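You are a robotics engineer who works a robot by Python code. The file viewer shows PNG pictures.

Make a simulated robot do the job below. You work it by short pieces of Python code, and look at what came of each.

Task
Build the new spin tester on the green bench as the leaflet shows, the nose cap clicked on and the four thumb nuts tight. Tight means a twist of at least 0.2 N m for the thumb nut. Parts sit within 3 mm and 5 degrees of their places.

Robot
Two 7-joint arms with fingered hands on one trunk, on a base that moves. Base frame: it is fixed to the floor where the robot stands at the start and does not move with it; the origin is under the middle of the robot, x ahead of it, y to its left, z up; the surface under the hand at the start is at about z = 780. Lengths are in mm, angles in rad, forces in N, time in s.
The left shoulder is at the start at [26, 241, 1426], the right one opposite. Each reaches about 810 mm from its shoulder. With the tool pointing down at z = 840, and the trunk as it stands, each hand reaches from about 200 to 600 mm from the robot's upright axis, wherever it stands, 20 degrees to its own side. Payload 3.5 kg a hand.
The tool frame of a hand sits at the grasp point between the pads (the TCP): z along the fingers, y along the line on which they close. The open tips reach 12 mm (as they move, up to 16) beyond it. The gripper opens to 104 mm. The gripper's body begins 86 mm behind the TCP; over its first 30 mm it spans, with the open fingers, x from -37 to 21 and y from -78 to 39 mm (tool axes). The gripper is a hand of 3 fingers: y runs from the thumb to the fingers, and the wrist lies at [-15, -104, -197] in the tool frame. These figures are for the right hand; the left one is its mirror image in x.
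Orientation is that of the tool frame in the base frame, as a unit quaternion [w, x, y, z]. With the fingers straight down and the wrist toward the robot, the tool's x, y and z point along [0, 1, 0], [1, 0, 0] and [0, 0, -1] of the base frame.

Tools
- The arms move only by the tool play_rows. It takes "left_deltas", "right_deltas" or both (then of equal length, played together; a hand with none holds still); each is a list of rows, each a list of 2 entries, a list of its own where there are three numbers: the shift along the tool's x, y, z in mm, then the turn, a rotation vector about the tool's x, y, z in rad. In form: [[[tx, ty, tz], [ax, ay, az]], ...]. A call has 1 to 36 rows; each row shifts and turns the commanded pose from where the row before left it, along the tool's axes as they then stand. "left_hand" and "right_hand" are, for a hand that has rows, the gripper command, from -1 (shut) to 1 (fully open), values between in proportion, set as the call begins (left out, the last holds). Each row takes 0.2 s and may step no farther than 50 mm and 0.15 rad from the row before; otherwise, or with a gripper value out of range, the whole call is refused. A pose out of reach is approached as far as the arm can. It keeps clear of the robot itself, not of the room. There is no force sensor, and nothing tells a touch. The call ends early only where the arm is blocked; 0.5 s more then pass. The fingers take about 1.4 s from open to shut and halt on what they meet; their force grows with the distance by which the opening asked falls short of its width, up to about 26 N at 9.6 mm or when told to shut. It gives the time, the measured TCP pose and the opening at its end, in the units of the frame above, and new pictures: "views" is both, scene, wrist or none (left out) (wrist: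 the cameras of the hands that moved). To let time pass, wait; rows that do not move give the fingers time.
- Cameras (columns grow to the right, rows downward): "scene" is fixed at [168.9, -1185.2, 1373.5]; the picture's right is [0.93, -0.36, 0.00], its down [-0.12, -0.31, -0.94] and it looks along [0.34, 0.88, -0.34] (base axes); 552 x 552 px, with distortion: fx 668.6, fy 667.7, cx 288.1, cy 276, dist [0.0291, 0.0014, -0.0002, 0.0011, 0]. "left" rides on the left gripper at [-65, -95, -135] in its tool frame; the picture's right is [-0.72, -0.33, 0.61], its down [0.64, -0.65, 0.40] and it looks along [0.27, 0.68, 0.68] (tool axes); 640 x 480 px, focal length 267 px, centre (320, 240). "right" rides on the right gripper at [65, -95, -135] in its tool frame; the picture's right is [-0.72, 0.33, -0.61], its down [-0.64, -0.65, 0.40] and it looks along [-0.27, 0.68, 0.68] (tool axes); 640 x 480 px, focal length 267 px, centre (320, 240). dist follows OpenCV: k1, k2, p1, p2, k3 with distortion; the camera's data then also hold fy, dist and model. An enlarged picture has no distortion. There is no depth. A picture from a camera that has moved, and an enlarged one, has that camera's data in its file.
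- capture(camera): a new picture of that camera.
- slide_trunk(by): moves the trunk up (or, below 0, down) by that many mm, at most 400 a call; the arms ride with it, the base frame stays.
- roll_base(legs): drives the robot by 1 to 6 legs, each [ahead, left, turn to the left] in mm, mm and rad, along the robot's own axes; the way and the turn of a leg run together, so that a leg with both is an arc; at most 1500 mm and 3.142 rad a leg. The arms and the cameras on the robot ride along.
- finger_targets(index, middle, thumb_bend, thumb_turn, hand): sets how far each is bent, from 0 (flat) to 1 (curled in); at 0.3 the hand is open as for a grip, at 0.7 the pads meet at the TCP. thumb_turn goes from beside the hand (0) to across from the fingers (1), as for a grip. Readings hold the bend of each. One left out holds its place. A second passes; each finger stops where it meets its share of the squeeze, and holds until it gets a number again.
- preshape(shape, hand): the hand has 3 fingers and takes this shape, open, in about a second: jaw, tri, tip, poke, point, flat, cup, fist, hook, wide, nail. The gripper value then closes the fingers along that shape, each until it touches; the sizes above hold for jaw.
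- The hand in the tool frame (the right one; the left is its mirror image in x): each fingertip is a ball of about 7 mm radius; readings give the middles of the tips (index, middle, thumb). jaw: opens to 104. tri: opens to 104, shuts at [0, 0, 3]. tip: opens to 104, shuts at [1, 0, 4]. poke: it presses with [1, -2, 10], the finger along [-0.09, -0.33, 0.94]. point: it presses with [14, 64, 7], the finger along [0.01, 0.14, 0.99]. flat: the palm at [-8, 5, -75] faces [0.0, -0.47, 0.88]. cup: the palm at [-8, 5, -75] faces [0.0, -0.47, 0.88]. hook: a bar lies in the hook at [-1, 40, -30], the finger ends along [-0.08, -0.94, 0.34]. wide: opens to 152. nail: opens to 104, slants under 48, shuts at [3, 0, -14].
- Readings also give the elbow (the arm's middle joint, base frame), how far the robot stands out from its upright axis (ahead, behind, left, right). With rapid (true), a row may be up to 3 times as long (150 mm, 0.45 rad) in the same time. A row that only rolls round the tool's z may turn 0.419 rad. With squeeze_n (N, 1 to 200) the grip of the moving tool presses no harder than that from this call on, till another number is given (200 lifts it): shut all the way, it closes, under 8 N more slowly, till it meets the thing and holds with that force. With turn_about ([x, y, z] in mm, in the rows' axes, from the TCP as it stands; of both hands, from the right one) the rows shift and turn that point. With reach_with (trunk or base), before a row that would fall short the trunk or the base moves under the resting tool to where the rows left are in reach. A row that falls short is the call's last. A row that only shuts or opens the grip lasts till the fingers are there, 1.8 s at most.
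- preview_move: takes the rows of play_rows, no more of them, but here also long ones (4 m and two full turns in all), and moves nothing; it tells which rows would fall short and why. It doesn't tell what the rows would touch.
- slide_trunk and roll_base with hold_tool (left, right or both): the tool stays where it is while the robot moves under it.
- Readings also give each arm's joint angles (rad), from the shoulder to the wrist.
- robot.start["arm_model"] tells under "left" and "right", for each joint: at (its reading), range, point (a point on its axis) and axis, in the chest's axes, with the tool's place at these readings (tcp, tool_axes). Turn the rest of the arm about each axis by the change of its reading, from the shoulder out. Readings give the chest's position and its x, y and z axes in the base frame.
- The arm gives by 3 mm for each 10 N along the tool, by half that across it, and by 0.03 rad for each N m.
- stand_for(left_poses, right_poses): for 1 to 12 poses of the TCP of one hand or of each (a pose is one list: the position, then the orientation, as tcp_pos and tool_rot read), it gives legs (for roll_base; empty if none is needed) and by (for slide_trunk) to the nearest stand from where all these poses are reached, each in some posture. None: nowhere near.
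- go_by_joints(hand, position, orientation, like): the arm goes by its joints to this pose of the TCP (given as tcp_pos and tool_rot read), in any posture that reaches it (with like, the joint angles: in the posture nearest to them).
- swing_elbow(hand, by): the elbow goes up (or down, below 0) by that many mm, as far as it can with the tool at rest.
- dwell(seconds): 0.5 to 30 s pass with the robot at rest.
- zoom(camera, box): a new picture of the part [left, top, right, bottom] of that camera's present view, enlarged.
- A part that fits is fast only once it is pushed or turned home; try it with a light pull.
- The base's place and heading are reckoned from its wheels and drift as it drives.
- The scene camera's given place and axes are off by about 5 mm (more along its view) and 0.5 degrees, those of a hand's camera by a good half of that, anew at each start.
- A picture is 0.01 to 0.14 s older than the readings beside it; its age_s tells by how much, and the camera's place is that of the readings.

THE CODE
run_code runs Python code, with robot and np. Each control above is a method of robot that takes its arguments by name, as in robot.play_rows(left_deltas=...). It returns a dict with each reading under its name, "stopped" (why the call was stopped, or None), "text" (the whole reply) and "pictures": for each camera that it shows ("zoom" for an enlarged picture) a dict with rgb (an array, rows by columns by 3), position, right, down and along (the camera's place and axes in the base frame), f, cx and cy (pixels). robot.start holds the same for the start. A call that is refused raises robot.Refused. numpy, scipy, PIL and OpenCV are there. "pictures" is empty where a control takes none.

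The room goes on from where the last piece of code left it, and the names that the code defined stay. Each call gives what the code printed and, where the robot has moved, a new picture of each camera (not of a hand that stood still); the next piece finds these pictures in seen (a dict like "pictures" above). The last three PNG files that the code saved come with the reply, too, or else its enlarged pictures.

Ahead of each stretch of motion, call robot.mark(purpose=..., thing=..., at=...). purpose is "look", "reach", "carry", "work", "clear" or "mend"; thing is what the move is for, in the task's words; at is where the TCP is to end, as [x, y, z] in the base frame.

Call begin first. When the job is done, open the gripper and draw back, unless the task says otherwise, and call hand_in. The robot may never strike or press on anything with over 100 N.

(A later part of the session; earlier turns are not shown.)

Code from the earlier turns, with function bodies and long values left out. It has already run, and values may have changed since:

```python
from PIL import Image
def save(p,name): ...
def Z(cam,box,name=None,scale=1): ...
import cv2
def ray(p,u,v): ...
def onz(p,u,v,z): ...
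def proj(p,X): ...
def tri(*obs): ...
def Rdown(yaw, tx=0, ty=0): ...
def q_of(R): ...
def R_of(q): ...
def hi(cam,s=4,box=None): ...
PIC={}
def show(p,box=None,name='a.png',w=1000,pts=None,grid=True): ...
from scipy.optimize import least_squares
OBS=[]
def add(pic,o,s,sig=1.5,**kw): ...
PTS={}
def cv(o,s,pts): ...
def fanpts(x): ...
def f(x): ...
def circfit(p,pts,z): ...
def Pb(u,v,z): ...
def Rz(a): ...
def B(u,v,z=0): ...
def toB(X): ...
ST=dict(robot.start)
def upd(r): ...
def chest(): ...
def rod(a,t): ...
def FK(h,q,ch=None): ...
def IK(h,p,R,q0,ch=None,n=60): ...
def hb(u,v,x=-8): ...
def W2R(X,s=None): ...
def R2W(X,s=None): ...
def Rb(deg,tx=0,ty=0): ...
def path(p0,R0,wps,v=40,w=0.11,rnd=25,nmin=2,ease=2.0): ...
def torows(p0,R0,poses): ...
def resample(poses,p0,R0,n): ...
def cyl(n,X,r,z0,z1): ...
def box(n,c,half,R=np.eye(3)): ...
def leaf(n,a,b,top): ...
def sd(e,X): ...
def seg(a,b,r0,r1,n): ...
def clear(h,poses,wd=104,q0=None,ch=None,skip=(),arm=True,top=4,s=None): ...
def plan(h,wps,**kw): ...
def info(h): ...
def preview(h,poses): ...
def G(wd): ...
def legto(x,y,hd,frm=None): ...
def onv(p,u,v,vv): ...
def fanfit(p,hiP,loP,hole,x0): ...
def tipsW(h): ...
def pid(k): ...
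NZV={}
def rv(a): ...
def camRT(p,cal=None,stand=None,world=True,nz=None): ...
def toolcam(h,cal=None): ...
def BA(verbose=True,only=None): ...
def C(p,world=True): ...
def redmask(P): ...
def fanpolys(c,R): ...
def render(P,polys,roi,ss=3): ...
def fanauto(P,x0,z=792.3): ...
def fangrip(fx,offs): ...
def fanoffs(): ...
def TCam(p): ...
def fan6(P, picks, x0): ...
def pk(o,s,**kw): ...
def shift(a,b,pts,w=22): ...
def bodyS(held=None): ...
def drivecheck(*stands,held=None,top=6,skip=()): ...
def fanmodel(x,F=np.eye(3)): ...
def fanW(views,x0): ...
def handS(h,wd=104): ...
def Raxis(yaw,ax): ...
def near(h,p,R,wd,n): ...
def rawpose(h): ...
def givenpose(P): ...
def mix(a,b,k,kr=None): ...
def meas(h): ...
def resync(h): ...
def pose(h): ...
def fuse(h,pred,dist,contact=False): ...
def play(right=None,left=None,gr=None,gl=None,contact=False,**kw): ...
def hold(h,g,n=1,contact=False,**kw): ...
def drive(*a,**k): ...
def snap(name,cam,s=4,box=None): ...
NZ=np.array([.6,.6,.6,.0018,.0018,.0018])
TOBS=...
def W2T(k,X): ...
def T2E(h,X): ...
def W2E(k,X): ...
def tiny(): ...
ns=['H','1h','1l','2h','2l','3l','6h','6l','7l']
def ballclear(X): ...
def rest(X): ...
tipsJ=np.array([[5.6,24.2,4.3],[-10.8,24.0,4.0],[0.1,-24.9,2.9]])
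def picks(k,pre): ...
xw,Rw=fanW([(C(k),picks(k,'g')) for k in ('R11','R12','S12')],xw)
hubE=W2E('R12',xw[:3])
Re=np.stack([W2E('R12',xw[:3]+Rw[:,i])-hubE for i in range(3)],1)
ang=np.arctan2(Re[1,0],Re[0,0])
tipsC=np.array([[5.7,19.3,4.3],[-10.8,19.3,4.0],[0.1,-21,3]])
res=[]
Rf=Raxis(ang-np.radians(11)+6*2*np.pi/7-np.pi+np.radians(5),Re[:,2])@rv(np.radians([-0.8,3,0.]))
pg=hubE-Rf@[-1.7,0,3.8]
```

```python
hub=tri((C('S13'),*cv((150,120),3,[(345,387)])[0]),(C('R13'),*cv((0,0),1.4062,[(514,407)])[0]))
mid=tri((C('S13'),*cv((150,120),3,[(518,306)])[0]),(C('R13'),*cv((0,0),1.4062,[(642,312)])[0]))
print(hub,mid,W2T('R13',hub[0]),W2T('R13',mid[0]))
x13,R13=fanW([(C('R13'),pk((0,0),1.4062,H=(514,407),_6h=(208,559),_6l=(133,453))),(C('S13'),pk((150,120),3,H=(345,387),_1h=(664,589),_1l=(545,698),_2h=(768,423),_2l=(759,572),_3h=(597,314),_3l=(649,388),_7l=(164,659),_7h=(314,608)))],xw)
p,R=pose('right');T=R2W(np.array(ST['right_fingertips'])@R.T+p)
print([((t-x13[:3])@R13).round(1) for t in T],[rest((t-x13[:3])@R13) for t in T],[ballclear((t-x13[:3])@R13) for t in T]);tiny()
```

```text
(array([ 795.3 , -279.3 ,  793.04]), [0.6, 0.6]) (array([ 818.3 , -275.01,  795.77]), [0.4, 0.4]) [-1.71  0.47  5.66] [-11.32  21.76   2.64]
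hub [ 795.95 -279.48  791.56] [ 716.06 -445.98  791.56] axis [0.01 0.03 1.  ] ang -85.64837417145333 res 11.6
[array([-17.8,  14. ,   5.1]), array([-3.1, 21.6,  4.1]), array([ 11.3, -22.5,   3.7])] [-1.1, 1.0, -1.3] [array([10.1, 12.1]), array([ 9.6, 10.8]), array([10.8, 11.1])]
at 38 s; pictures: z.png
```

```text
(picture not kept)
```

```python
snap('R13w','right',3,[60,40,273,360]);show(PIC['R13w'],None,'a.png',700,[proj(C('R13w'),PTS[n]) for n in ('lBR','p1','p2','p3','p4')])
def blob(P,uv,r,dark=True,ch=None):
    x,y=int(uv[0]),int(uv[1]);a=P['rgb'][y-r:y+r+1,x-r:x+r+1].astype(float).mean(2);a=cv2.GaussianBlur(a,(0,0),.8)
    t=(np.percentile(a,3)+np.median(a))/2 if dark else (np.percentile(a,97)+np.median(a))/2
    m=((a<t) if dark else (a>t)).astype(np.uint8);m=cv2.morphologyEx(m,cv2.MORPH_CLOSE,np.ones((3,3)))
    cs,_=cv2.findContours(m,cv2.RETR_EXTERNAL,cv2.CHAIN_APPROX_NONE)
    cs=[c for c in cs if len(c)>8];c=min(cs,key=lambda c:np.linalg.norm(c[:,0].mean(0)-r));M=cv2.moments(c)
    return np.array([M['m10']/M['m00']+x-r+.5,M['m01']/M['m00']+y-r+.5])
for n in ('p1','p2','p3','p4'):
    q=proj(C('R13w'),PTS[n]);b=blob(PIC['R13w'],q,18);print(n,q,b);add('R13w',(-.5,-.5),1,1,**{n:b})
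add('R13',(0,0),1.4062,1,lBR=(111,458))
TOBS+=[('S13','R13',W2T('R13',mid[0]),*cv((150,120),3,[(518,306)])[0],4)]
TOBS.pop()
BA(only=['R13','R13w'])
hub=tri((C('S13'),*cv((150,120),3,[(345,387)])[0]),(C('R13'),*cv((0,0),1.4062,[(514,407)])[0]))
mid=tri((C('S13'),*cv((150,120),3,[(518,306)])[0]),(C('R13'),*cv((0,0),1.4062,[(642,312)])[0]))
print(hub,mid,W2T('R13',hub[0]),W2T('R13',mid[0]))
x13,R13=fanW([(C('R13'),pk((0,0),1.4062,H=(514,407),_6h=(208,559),_6l=(133,453))),(C('S13'),pk((150,120),3,H=(345,387),_1h=(664,589),_1l=(545,698),_2h=(768,423),_2l=(759,572),_3h=(597,314),_3l=(649,388),_7l=(164,659),_7h=(314,608)))],xw)
def T2W(k,X):
    P=PIC[k];c=C(k);Rw=np.stack([c['right'],c['down'],c['along']],1);R,t=toolcam(P['cam']);return ((np.array(X)-t)@R)@Rw.T+c['position']
T=T2W('R13',ST['right_fingertips'])
print([((t-x13[:3])@R13).round(1) for t in T],[rest((t-x13[:3])@R13) for t in T],[ballclear((t-x13[:3])@R13) for t in T])
```

```text
a.png origin 0 0 scale 0.7292
p1 [384.71  76.04] [379.66  77.2 ]
p2 [544.78 250.55] [539.71 252.41]
p3 [249.53 251.51] [244.07 252.97]
p4 [400.99 415.63] [395.57 416.76]
cost 36.4
scene [ 1.09  3.43 -2.72] [-0.08  0.01 -0.26]
left [-0.55 -1.8  -5.21] [-0.19  0.    0.04]
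right [-1.5  -0.5   1.29] [ 0.06 -0.19  0.02]
stands {1: ([1.1, -0.8], 0.45)}
tips [[-0.6, 1.4], [-1.1, -2.8], [-0.2, 0.1], [2.6, 2.8], [0.2, -3.0]]
R13 rms 0.2 [] ('nz', [0.4, -0.1, 0.3], [-0.0, -0.05, 0.0])
R13w rms 0.2 [] ('nz', [0.4, -0.1, 0.3], [-0.0, -0.05, 0.0])
(array([ 795.61, -279.34,  793.16]), [0.1, 0.1]) (array([ 818.52, -275.09,  795.98]), [0.1, 0.1]) [-1.48  0.16  5.97] [-11.07  21.36   2.87]
hub [ 796.2  -279.61  791.96] [ 716.28 -446.16  791.96] axis [0.02 0.01 1.  ] ang -85.53428912325647 res 12.3
[array([-17.9,  14.5,   4.9]), array([-3.1, 22. ,  4.4]), array([ 11.2, -22.1,   3.6])] [-1.4, 1.0, -1.2] [array([10. , 12.2]), array([ 9.8, 11.2]), array([10.5, 11. ])]
at 38 s; pictures: a.png
```

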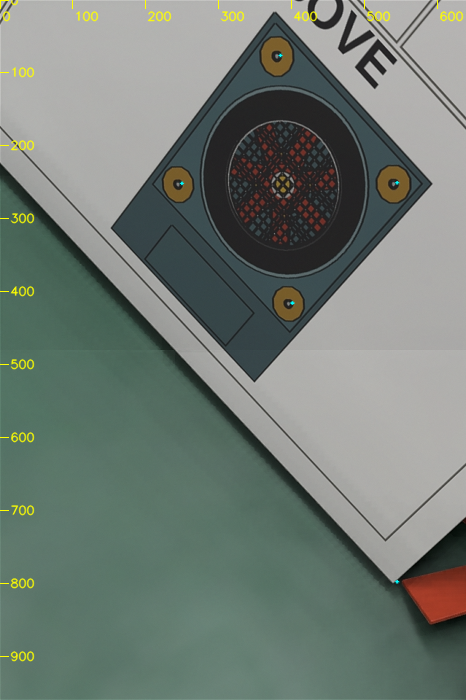

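```python
x13,R13=fanW([(C('R13'),pk((0,0),1.4062,H=(514,407),_6h=(208,559),_6l=(133,453))),(C('S13'),pk((150,120),3,H=(345,387),_1h=(664,589),_1l=(545,698),_2h=(768,423),_2l=(759,572),_3l=(649,388),_7l=(164,659),_7h=(314,608)))],xw)
print([((t-x13[:3])@R13).round(1) for t in T],[rest((t-x13[:3])@R13) for t in T],[ballclear((t-x13[:3])@R13) for t in T])
Tf=[(t-x13[:3])@R13 for t in T];print([(round(np.hypot(*t[:2]),1),round((np.degrees(np.arctan2(t[1],t[0]))+25.7)%51.43-25.7,1)) for t in Tf])
snap('R13z','right',6,[255,265,361,345]);show(PIC['R13z'],None,'a.png',1000)
```

```text
hub [ 795.69 -279.28  793.06] [ 715.85 -445.74  793.06] axis [ 0.02 -0.04  1.  ] ang -84.27405599641307 res 2.3
[array([-17.3,  15.4,   3. ]), array([-2.4, 22.6,  3. ]), array([ 10.9, -21.8,   3.2])] [0.3, 0.4, -1.2] [array([ 8.2, 11.2]), array([ 9.2, 10.4]), array([10. , 10.7])]
[(np.float64(23.2), np.float64(-15.9)), (np.float64(22.7), np.float64(-6.8)), (np.float64(24.4), np.float64(-12.0))]
a.png origin 0 0 scale 1.5625
at 38 s; pictures: a.png
```

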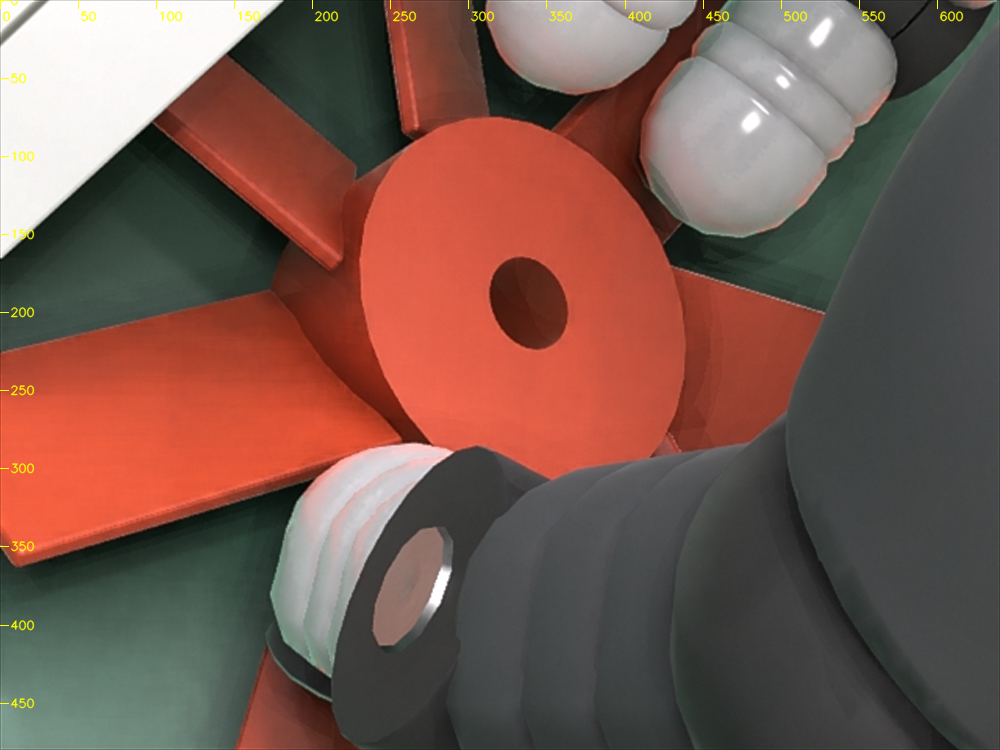

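```python
p,R=pose('right');R2_=Rz(np.radians(-1))@R@rv(np.radians([2,0,0.]))
play(right=plan('right',[(p+[0,0,-3],R2_)],v=2),contact=True)
hold('right',-1,2,contact=True,squeeze_n=10)
snap('R14','right',4,[220,225,380,345]);show(PIC['R14'],None,'a.png',900)
snap('S14','scene',6,[385,335,477,427]);show(PIC['S14'],[150,120,450,400],'b.png',900)
```

```text
right meas-cmd [ 1.9 -0.7  2.6] [ 0.28 -0.55  0.06]
right t 38.5 tcp [ 792.91 -282.79  795.82] benchW [ 714.6 -444.9  795.8] yaw/tilt [21.66  0.25  5.51] w 30.2 q [0.904, 0.534, -0.855, 1.436, 0.792, -0.998, 0.276] elbowB [ 390. -661.  988.] tips [[6.0, 22.3, 4.1], [-11.2, 22.8, 4.2], [0.1, -24.0, 2.3]]
right meas-cmd [2.1 0.7 3.1] [ 0.44 -0.43  0.14]
right t 39.7 tcp [ 792.91 -282.79  795.82] benchW [ 714.6 -444.9  795.8] yaw/tilt [21.66  0.25  5.51] w 20.1 q [0.906, 0.532, -0.855, 1.433, 0.796, -0.998, 0.274] elbowB [ 390. -661.  988.] tips [[6.6, 12.3, 4.7], [-11.3, 18.0, 3.9], [0.1, -24.0, 2.3]]
a.png origin 0 0 scale 1.4062
b.png origin 150 120 scale 3.0
at 40 s; pictures: scene, right, a.png, b.png
```

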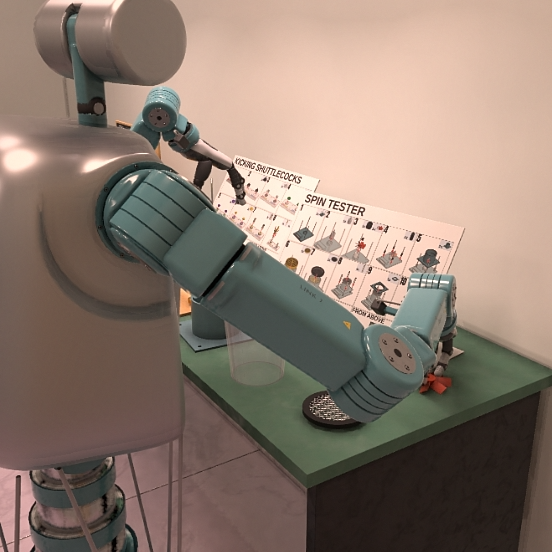

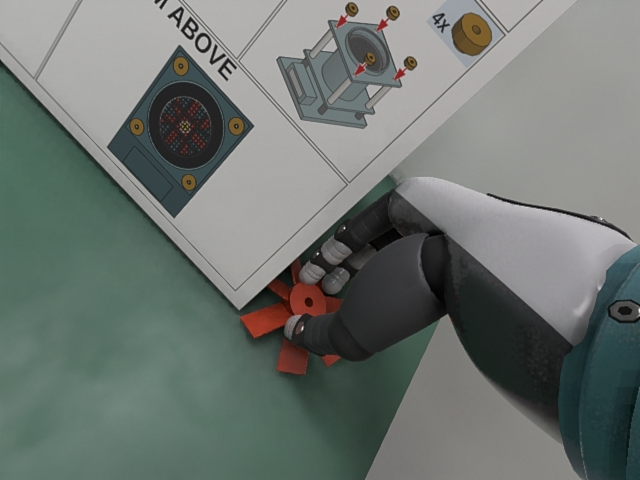

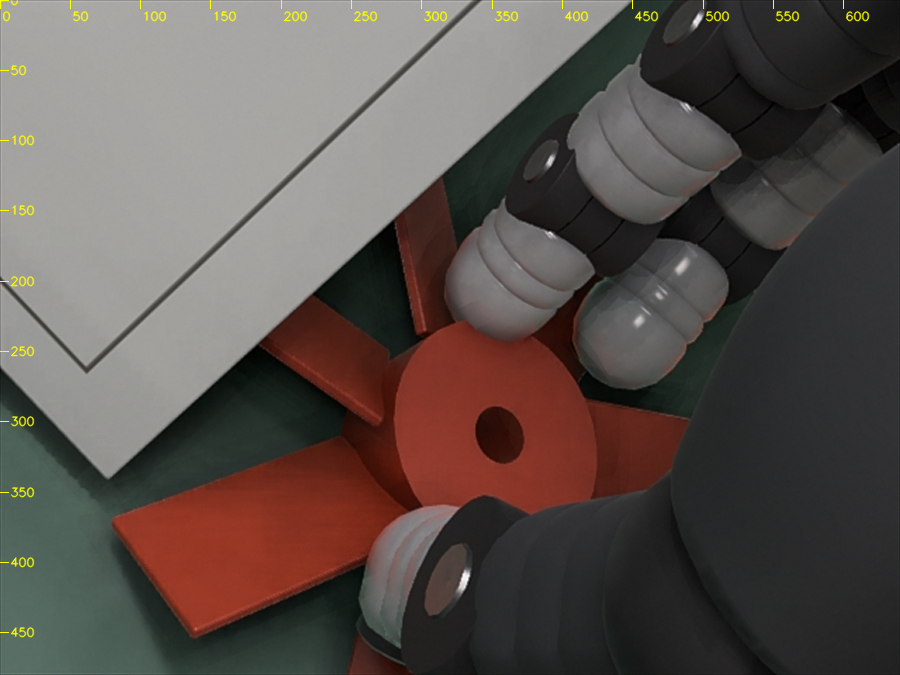

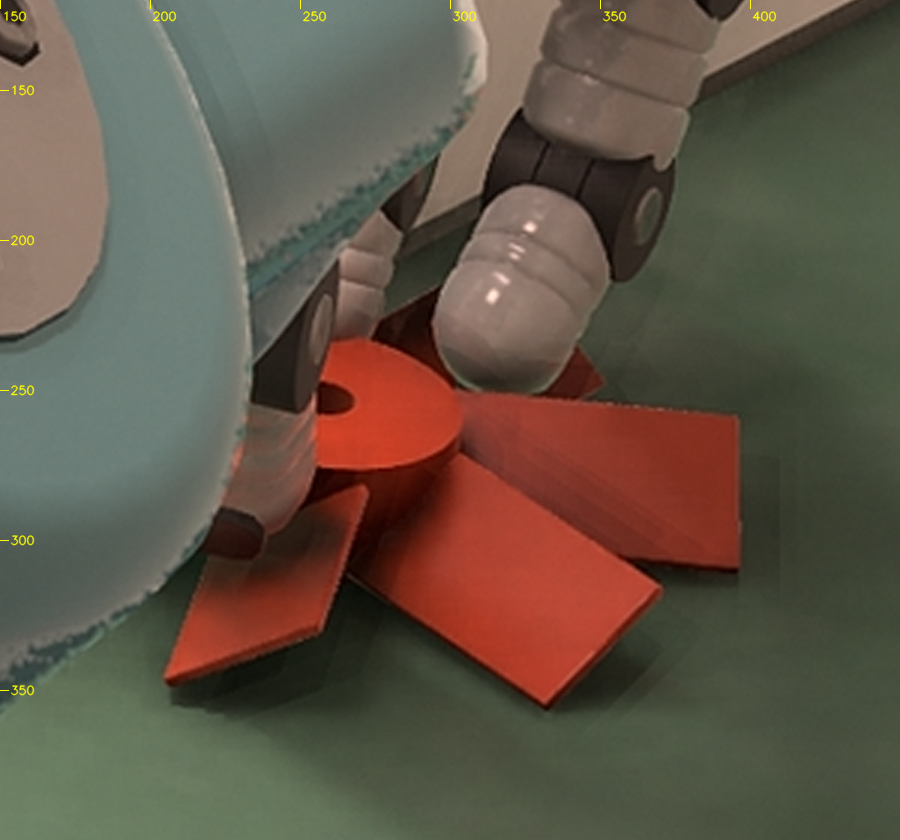

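```python
def localize(k,obs):
    """refine the pose of wrist picture k from known world points"""
    P=PIC[k];key=pid(k);NZV.pop(key,None)
    def f(e):
        R,t=camRT(P,nz=e);Y=(np.array([PTS[n] for n in obs])-t)@R
        return np.r_[(Y[:,:2]/Y[:,2:]*P['f']+[P['cx'],P['cy']]-np.array(list(obs.values()))).ravel(),e/NZ/2]
    s=least_squares(f,np.zeros(6));NZV[key]=s.x;print(k,'nz',s.x[:3],np.degrees(s.x[3:]),np.abs(s.fun).max())
snap('R14w','right',3,[60,40,273,360])
NZV[pid('R14w')]=np.r_[2,0,2.8,np.radians([.36,-.5,.1])]
ob={n:blob(PIC['R14w'],proj(C('R14w'),PTS[n]),20) for n in ('p1','p2','p3','p4')};print(ob,{n:proj(C('R14w'),PTS[n]) for n in ob})
localize('R14w',ob)
x14,R14=fanW([(C('R14'),pk((0,0),1.4062,H=(499,435),_6h=(195,632),_6l=(113,518))),(C('S14'),pk((150,120),3,H=(322,398),_1h=(661,591),_1l=(548,705),_2h=(738,416),_2l=(738,568),_3l=(603,382),_7l=(165,680),_7h=(318,626)))],x13)
T=T2W('R14',ST['right_fingertips']);Tf=[(t-x14[:3])@R14 for t in T]
print([t.round(1) for t in Tf],[ballclear(t) for t in Tf]);print([(round(np.hypot(*t[:2]),1),round((np.degrees(np.arctan2(t[1],t[0]))+25.7)%51.43-25.7,1)) for t in Tf]);print(ST['right_bend'],W2T('R14',x14[:3]));tiny()
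```

```text
{'p1': array([362.9 ,  78.61]), 'p2': array([529.27, 258.78]), 'p3': array([209.06, 260.78]), 'p4': array([367.11, 433.06])} {'p1': array([351.82,  77.55]), 'p2': array([519.02, 258.7 ]), 'p3': array([218.84, 260.09]), 'p4': array([376.25, 427.91])}
R14w nz [ 2.91  3.15 -0.93] [ 0.24 -1.54  0.77] 7.448155174623088
hub [ 796.28 -276.64  792.31] [ 717.   -443.29  792.31] axis [ 0.06 -0.1   0.99] ang -79.7019422870755 res 5.7
[array([-14. ,  13.1,   0.6]), array([-0.2, 25.9,  2.1]), array([  7.3, -17. ,   3. ])] [array([4.6, 8.9]), array([10. , 10.3]), array([ 6.2, 10.3])]
[(np.float64(19.2), np.float64(-17.5)), (np.float64(25.9), np.float64(-12.3)), (np.float64(18.5), np.float64(-15.3))]
[0.64, 0.62, 0.58, 1.0] [-0.42 -5.52  5.43]
at 40 s; pictures: z.png
```

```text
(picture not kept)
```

```python
def gray(P): return cv2.cvtColor(P['rgb'],cv2.COLOR_RGB2GRAY).astype(np.float32)
def track(kn,ko,X,nrm=(0,0,1),w=24,srch=30):
    Cn,Co=C(kn),C(ko);q=proj(Cn,X);x,y=int(q[0]),int(q[1]);H,W=Cn['rgb'].shape[:2]
    if not(w+2<x<W-w-2 and w+2<y<H-w-2):return None,0
    uu,vv=np.meshgrid(np.arange(-w,w+1)+q[0],np.arange(-w,w+1)+q[1])
    D=Cn['along']+((uu-Cn['cx'])/Cn['f'])[...,None]*Cn['right']+((vv-Cn['cy'])/Cn['f'])[...,None]*Cn['down'];nrm=np.array(nrm,float)
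    Y=Cn['position']+D*(((X-Cn['position'])@nrm)/(D@nrm))[...,None];m=proj(Co,Y.reshape(-1,3)).reshape(2*w+1,2*w+1,2)-.5
    o=[a for a in OBS if a[0]==ko and a[1] in PTS and PTS[a[1]] is X]
    if o: m+=np.array(o[0][2:4])-proj(Co,X)
    T=cv2.remap(gray(Co),m[...,0].astype(np.float32),m[...,1].astype(np.float32),cv2.INTER_CUBIC)
    x0,y0=max(0,x-w-srch),max(0,y-w-srch);I=gray(Cn)[y0:y+w+srch+1,x0:x+w+srch+1]
    S=cv2.matchTemplate(I,T,cv2.TM_CCOEFF_NORMED);j,i=np.unravel_index(S.argmax(),S.shape);d=np.zeros(2)
    if 0<i<S.shape[1]-1 and 0<j<S.shape[0]-1:
        d=np.array([(S[j,i-1]-S[j,i+1])/(2*(S[j,i-1]-2*S[j,i]+S[j,i+1])),(S[j-1,i]-S[j+1,i])/(2*(S[j-1,i]-2*S[j,i]+S[j+1,i]))])
    return np.array([x0+i+w+.5,y0+j+w+.5])+d,float(S.max())
nl=np.cross(PTS['p2']-PTS['p1'],PTS['p3']-PTS['p1']);nl/=np.linalg.norm(nl)
NZV[pid('R14w')]=np.r_[2,0,2.8,np.radians([.36,-.5,.1])]
ob={n:track('R14w','R13w',PTS[n],nl) for n in ('p1','p2','p3','p4')};print(ob)
ob={n:v[0] for n,v in ob.items()};P=PIC['R14w'];ob['lBR']=(cv((0,0),1.4062,[(107,478)])[0]-[PIC['R14']['cx'],PIC['R14']['cy']])*P['f']/PIC['R14']['f']+[P['cx'],P['cy']]
NZ_=NZ;NZ=NZ*4;localize('R14w',ob);NZ=NZ_
x14,R14=fanW([(C('R14'),pk((0,0),1.4062,H=(499,435),_6h=(195,632),_6l=(113,518))),(C('S14'),pk((150,120),3,H=(322,398),_1h=(661,591),_1l=(548,705),_2h=(738,416),_2l=(738,568),_3l=(603,382),_7l=(165,680),_7h=(318,626)))],x13)
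T=T2W('R14',ST['right_fingertips']);Tf=[(t-x14[:3])@R14 for t in T]
print([t.round(1) for t in Tf],[ballclear(t) for t in Tf]);print([(round(np.hypot(*t[:2]),1),round((np.degrees(np.arctan2(t[1],t[0]))+25.7)%51.43-25.7,1)) for t in Tf]);print(W2T('R14',x14[:3]));tiny()
```

```text
{'p1': (array([362.93,  78.35]), 0.9669598937034607), 'p2': (array([529.14, 258.71]), 0.9753985404968262), 'p3': (array([230.51, 260.62]), 0.9898555278778076), 'p4': (array([386.66, 426.96]), 0.9599921107292175)}
R14w nz [1.04 0.3  2.75] [ 0.28 -0.26  0.2 ] 0.5722336232137133
hub [ 792.54 -280.21  793.39] [ 712.57 -445.96  793.39] axis [ 0.03 -0.05  1.  ] ang -80.14255128032674 res 1.7
[array([-13.9,  11.9,   1.1]), array([-0.1, 24.7,  1.2]), array([  7.4, -18.1,   3.5])] [array([5. , 8.8]), array([9.2, 9.2]), array([ 6.9, 11.2])]
[(np.float64(18.3), np.float64(-15.0)), (np.float64(24.7), np.float64(-12.7)), (np.float64(19.6), np.float64(-16.3))]
[-0.97 -4.39  5.65]
at 40 s; pictures: z.png
```

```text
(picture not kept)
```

```python
p,R=pose('right')
robot.mark(purpose='carry',thing='fan',at=(p+B(-4,-8,16)).tolist())
play(right=plan('right',[(p+B(-2,-4,10),R),(p+B(-4,-8,16),R)],v=4,rnd=3))
snap('R15','right',4,[220,225,380,345]);show(PIC['R15'],None,'a.png',900)
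snap('S15','scene',6,[385,335,477,427]);show(PIC['S15'],[150,100,450,380],'b.png',900)
```

```text
right meas-cmd [ 0.9 -0.3 -2.1] [0.05 0.03 0.16]
right t 41.6 tcp [ 791.08 -291.58  811.01] benchW [ 710.9 -453.1  811. ] yaw/tilt [21.73  0.25  5.54] w 15.3 q [0.909, 0.565, -0.843, 1.482, 0.815, -1.038, 0.281] elbowB [ 393. -667.  994.] tips [[5.1, 7.7, 3.1], [-10.5, 13.2, 2.8], [0.2, -15.7, 2.3]]
a.png origin 0 0 scale 1.4062
b.png origin 150 100 scale 3.0
at 42 s; pictures: scene, right, a.png, b.png
```

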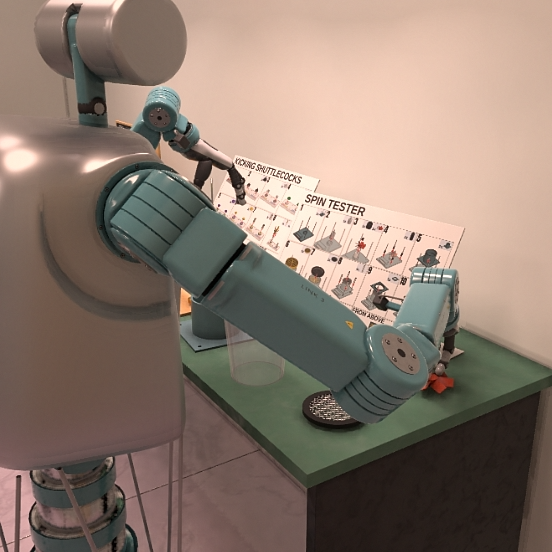

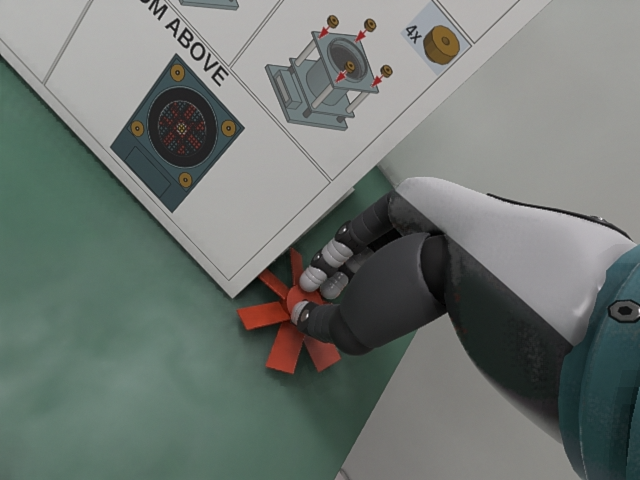

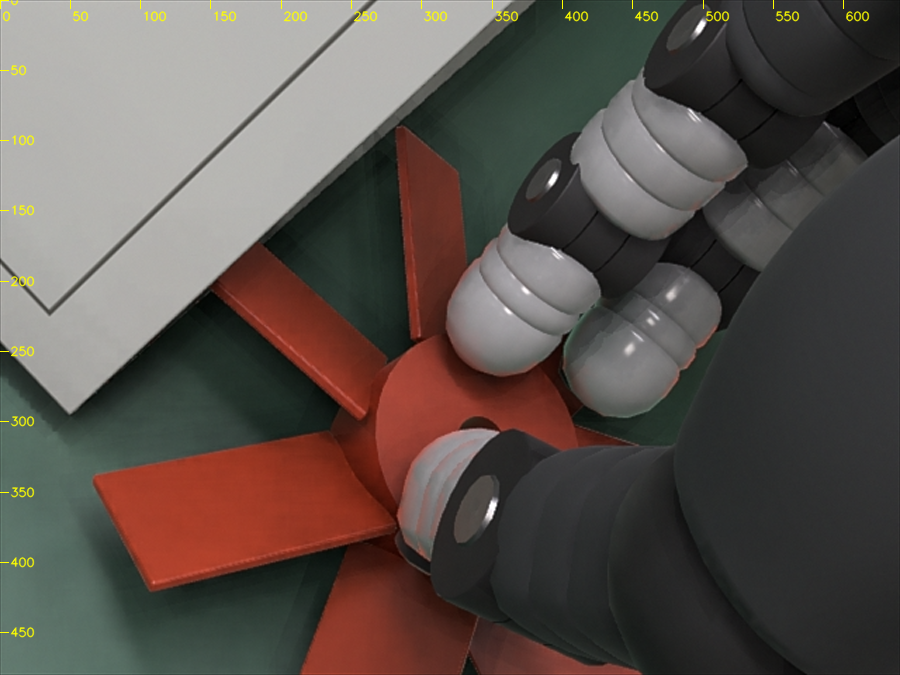

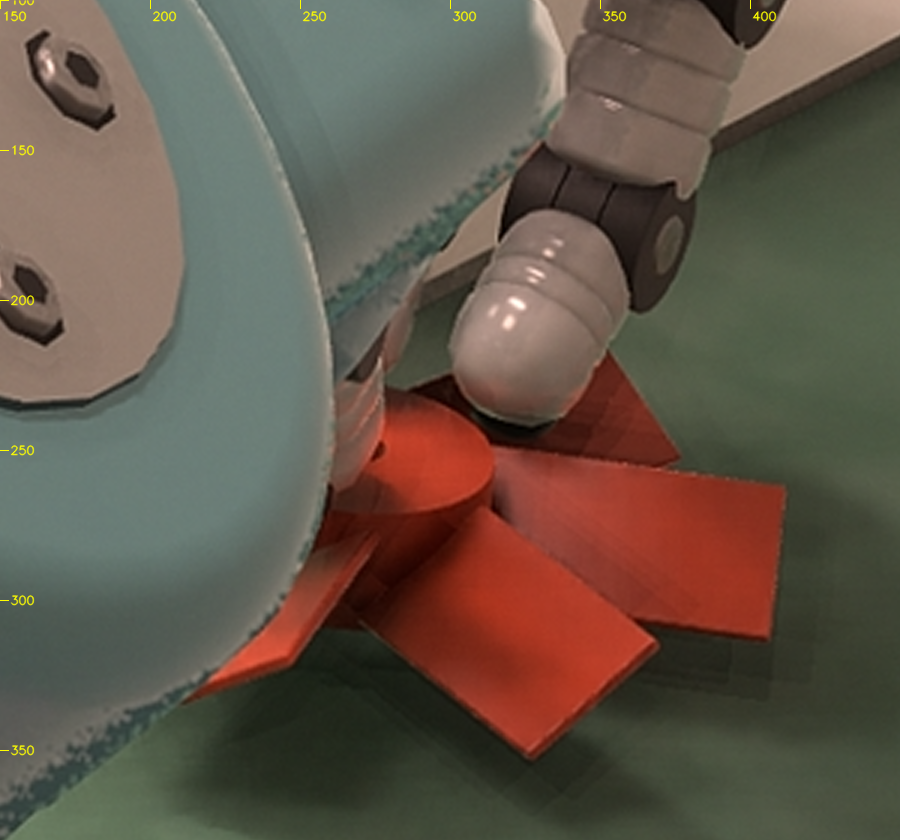

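```python
r=upd(robot.capture(camera='right'));print(r['text'][:600])
snap('R16','right',4,[220,235,380,355]);show(PIC['R16'],None,'a.png',900)
snap('S16','scene',6,[385,335,477,427]);show(PIC['S16'],[150,120,450,400],'b.png',900)
```

```text
taken
a.png origin 0 0 scale 1.4062
b.png origin 150 120 scale 3.0
at 42 s; pictures: a.png, b.png
```

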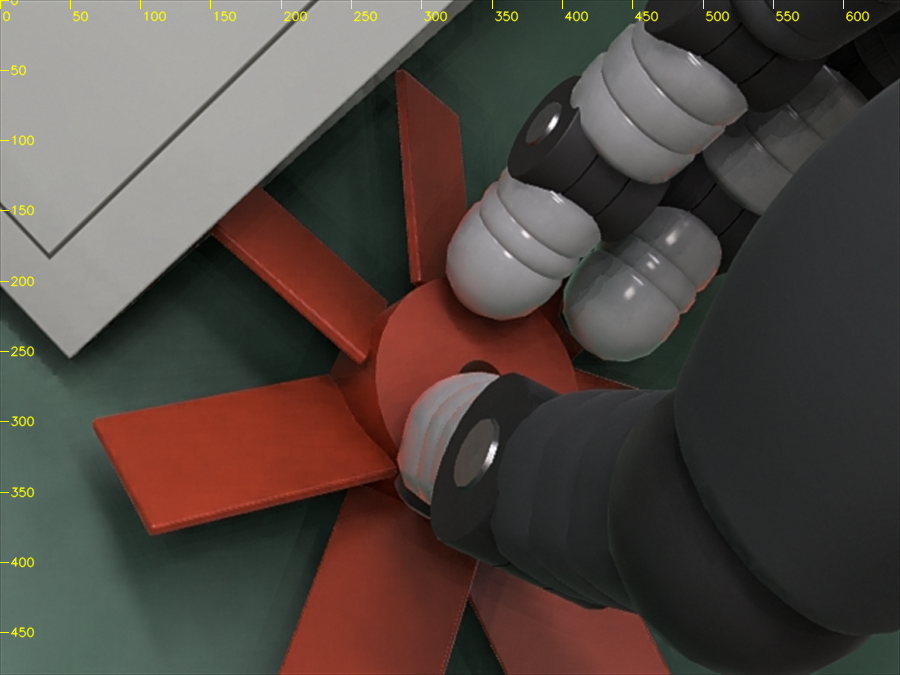

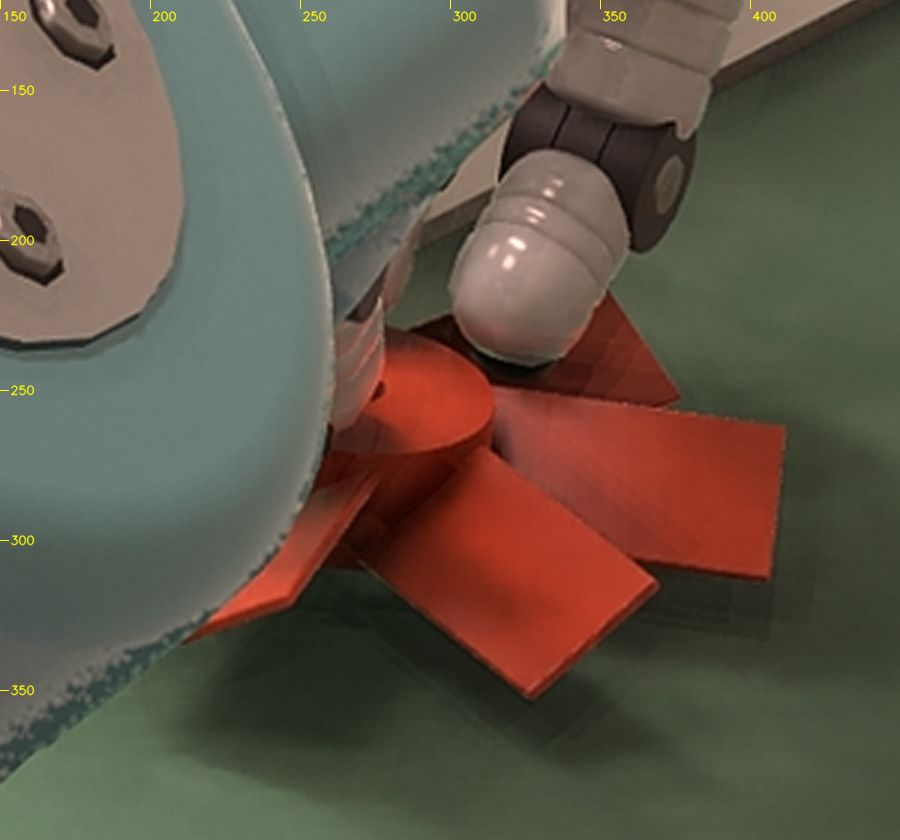

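```python
snap('R16w','right',3,[60,40,273,360])
ob={n:track('R16w','R13w',PTS[n],nl) for n in ('p1','p2','p3','p4')};ob={n:v[0] for n,v in ob.items() if v[1]>.8};localize('R16w',ob)
x16,R16=fanW([(C('R15'),pk((0,0),1.4062,_6h=(153,586),_6l=(94,479),_4h=(403,126),_4l=(460,173))),(C('S16'),pk((150,120),3,_1h=(657,584),_1l=(532,695),_2h=(786,427),_2l=(769,577),_3l=(680,398),_7h=(288,600)))],x14)
T=T2W('R15',ST['right_fingertips']);Tf=[(t-x16[:3])@R16 for t in T]
print([t.round(1) for t in Tf],[ballclear(t) for t in Tf]);print([(round(np.hypot(*t[:2]),1),round((np.degrees(np.arctan2(t[1],t[0]))+25.7)%51.43-25.7,1)) for t in Tf]);print(W2T('R15',x16[:3]),ST['right_bend'],ST['text']);tiny()
```

```text
R16w nz [ 0.    0.34 -0.81] [-0.03  0.04 -0.  ] 0.6772527967820233
hub [ 789.06 -290.29  800.36] [ 706.99 -455.03  800.36] axis [ 0.01 -0.02  1.  ] ang -88.372199537852 res 1.6
[array([-11.7,   6.8,   7. ]), array([-1.7, 20. ,  6. ]), array([  5.2, -10.1,   7.6])] [array([10.3, 11.5]), array([10.4, 11.7]), array([10.7, 12.9])]
[(np.float64(13.6), np.float64(-4.6)), (np.float64(20.0), np.float64(-8.1)), (np.float64(11.3), np.float64(-11.1))]
[-1.5  -4.38  9.67] [0.7, 0.66, 0.62, 1.0] taken
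at 42 s; pictures: z.png
```

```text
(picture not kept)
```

```python
p,R=pose('right');pt=W2R(B(640,-475,815))
robot.mark(purpose='carry',thing='fan',at=pt.tolist())
play(right=plan('right',[(pt,Rb(15,0,4.5))],v=9))
snap('R17','right',4,[220,225,380,345]);show(PIC['R17'],None,'a.png',900)
FP=pk((0,0),1.4062,_6h=(153,586),_6l=(94,479),_4h=(403,126),_4l=(460,173))
print(shift('R15','R17',list(FP.values()),15))
```

```text
right meas-cmd [ 0.3  0.5 -0.5] [-0.    0.11  0.06]
right t 44.4 tcp [ 726.51 -327.61  814.74] benchW [ 640.2 -474.8  814.7] yaw/tilt [15.04  0.06  4.53] w 0.0 q [0.728, 0.747, -0.812, 1.866, 0.644, -1.122, 0.593] elbowB [ 337. -715.  989.] tips [[5.8, 3.4, 4.4], [-11.4, 4.3, 4.1], [-0.5, -8.5, 3.1]]
a.png origin 0 0 scale 1.4062
[[ 35.92 -91.9 ]
 [146.9   77.15]
 [ 28.78 -24.35]
 [ 22.1  -25.72]]
at 44 s; pictures: scene, right, a.png
```

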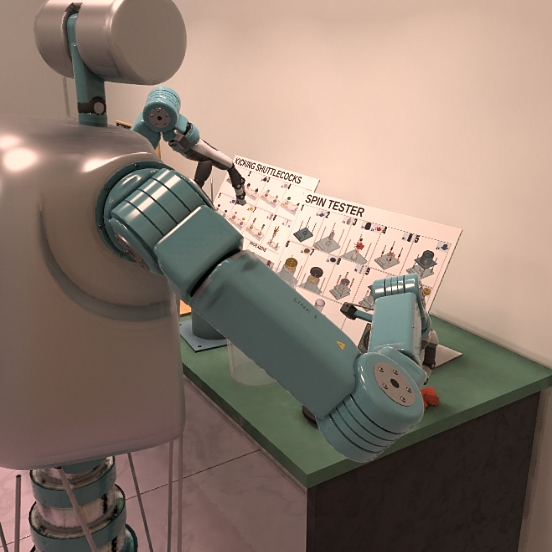

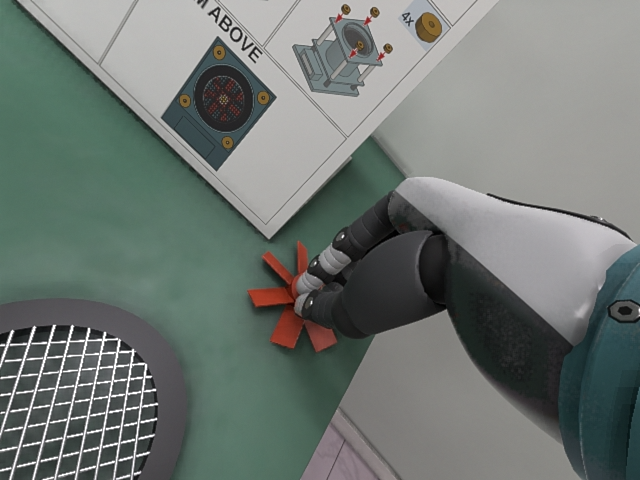

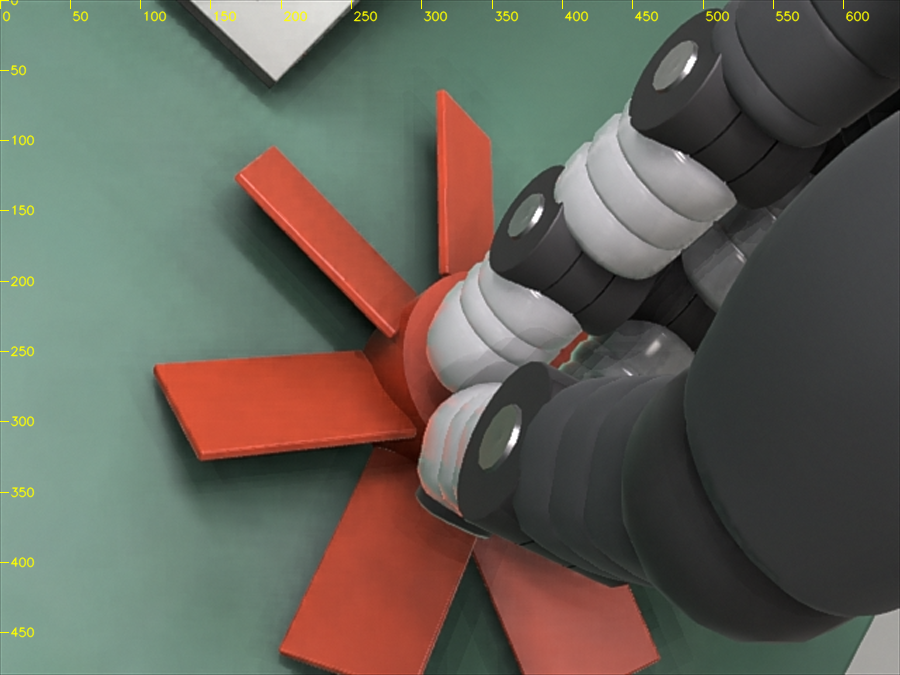

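```python
robot.mark(purpose='mend',thing='fan',at=pose('right')[0].tolist())
upd(robot.preshape(shape='tip',hand='right'));info('right')
snap('R18','right',4,[215,170,375,410]);snap('R18w','right',3,[0,0,320,480]);snap('S18','scene',6,[375,350,467,442])
ob={n:track('R18w','R13w',PTS[n],nl) for n in ('p1','p2','p3','p4')};print(ob);ob={n:v[0] for n,v in ob.items() if v[1]>.8};localize('R18w',ob)
f0=np.r_[onz(C('R18'),*(np.array([303,290])-[215,170])*4,792.3)[:2],-1.55]
fx=fanauto(C('R18'),f0);print(fx,toB(np.r_[fx[:2],0]),np.degrees(fx[2]))
show(PIC['R18'],None,'a.png',1000,[proj(C('R18'),V[4:6]) for V in fanpolys(np.r_[fx[:2],792.3],Rz(fx[2]))[:7]]+[proj(C('R18'),T2W('R18',ST['right_fingertips']))])
show(PIC['R18w'],[0,700,800,1440],'b.png',1000)
```

```text
right t 45.3 tcp [ 726.51 -327.61  814.74] benchW [ 640.2 -474.8  814.7] yaw/tilt [15.04  0.06  4.53] w 93.6 q [0.728, 0.749, -0.812, 1.866, 0.646, -1.122, 0.593] elbowB [ 337. -716.  988.] tips [[0.9, 52.8, 4.1], [-8.3, -4.1, -46.7], [0.0, -54.3, 3.0]]
{'p1': (array([657.75, 156.98]), 0.8713321089744568), 'p2': (array([790.51, 293.34]), 0.8758479952812195), 'p3': (array([555.5, 301.5]), 0.828141450881958), 'p4': (array([683.08, 427.87]), 0.8695069551467896)}
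R18w nz [5.66 1.64 0.8 ] [-0.16 -0.59 -0.11] 4.713414023405761
[ 750.56 -318.81   -1.74] [ 663.2 -474.5    0. ] -99.59645746686695
a.png origin 0 0 scale 1.0417
b.png origin 0 700 scale 1.25
at 45 s; pictures: scene, right, a.png, b.png
```

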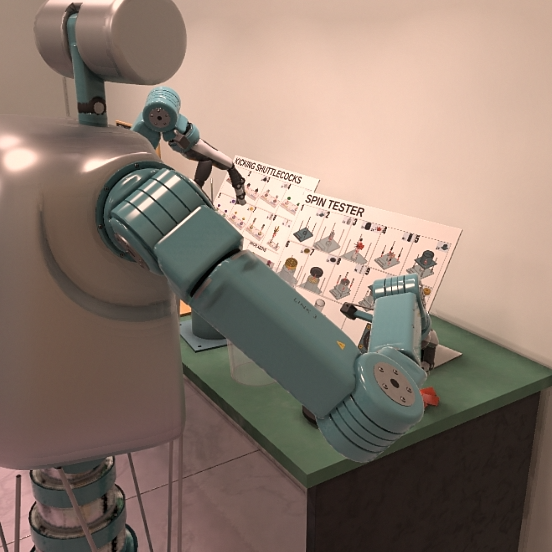

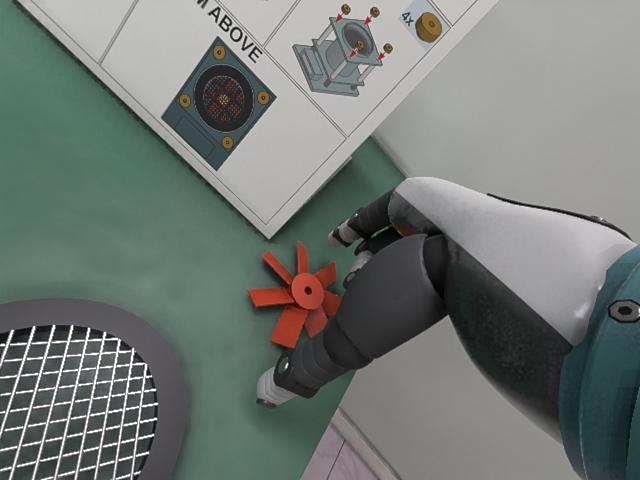

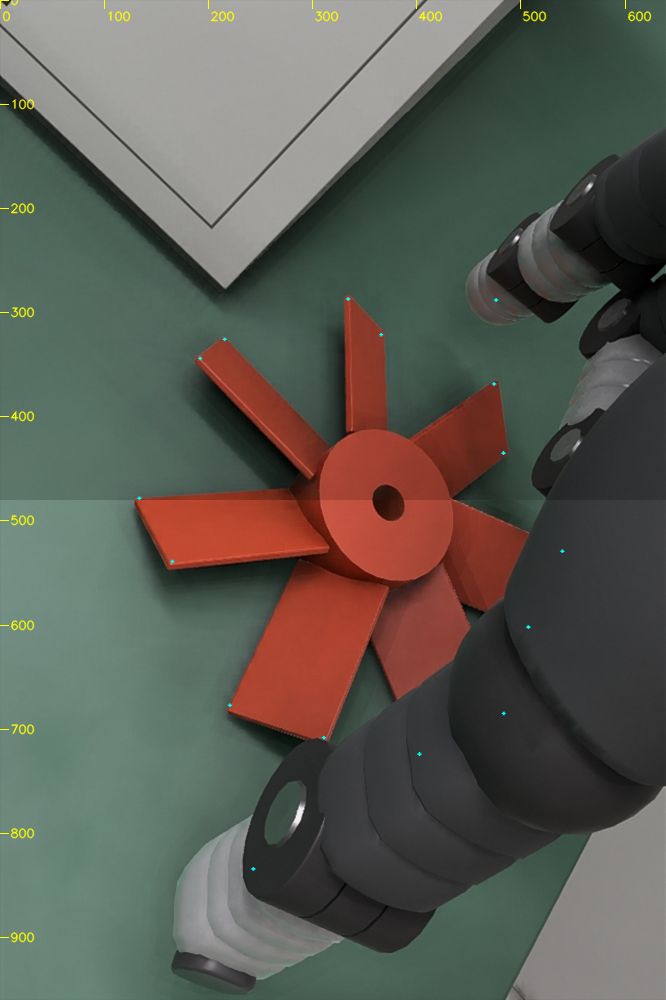

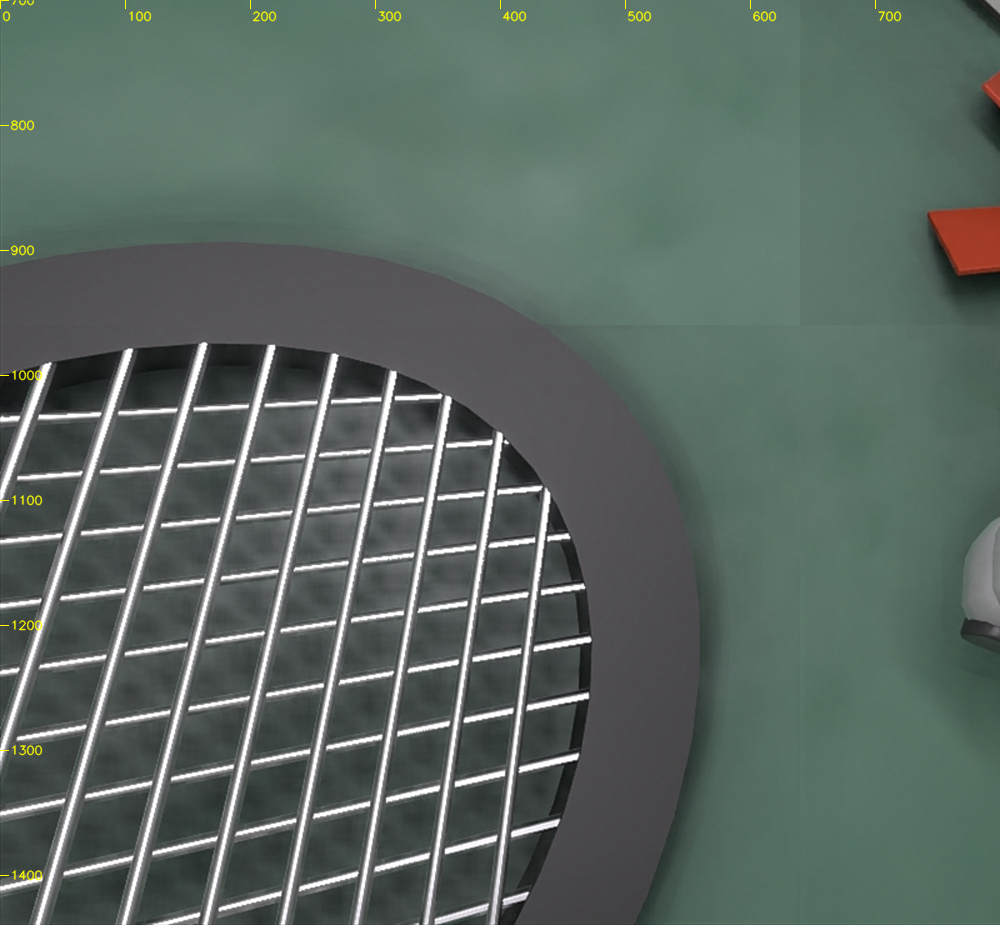

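```python
snap('S19','scene',6,[380,200,472,292]);snap('S19b','scene',6,[250,240,342,332])
a=show(PIC['S19'],None,None,700,[proj(C('S19'),PTS['lTR'])]);b=show(PIC['S19b'],None,None,700,[proj(C('S19b'),PTS['lBL'])])
Image.fromarray(np.hstack([a,b])).save('a.png')
NZV.pop(pid('R18w'))
show(PIC['R18w'],[400,50,1000,800],'b.png',900,[proj(C('R18w'),PTS[n]) for n in ('lBR','p1','p2','p3','p4')])
```

```text
b.png origin 400 50 scale 1.2
at 45 s; pictures: a.png, b.png
```

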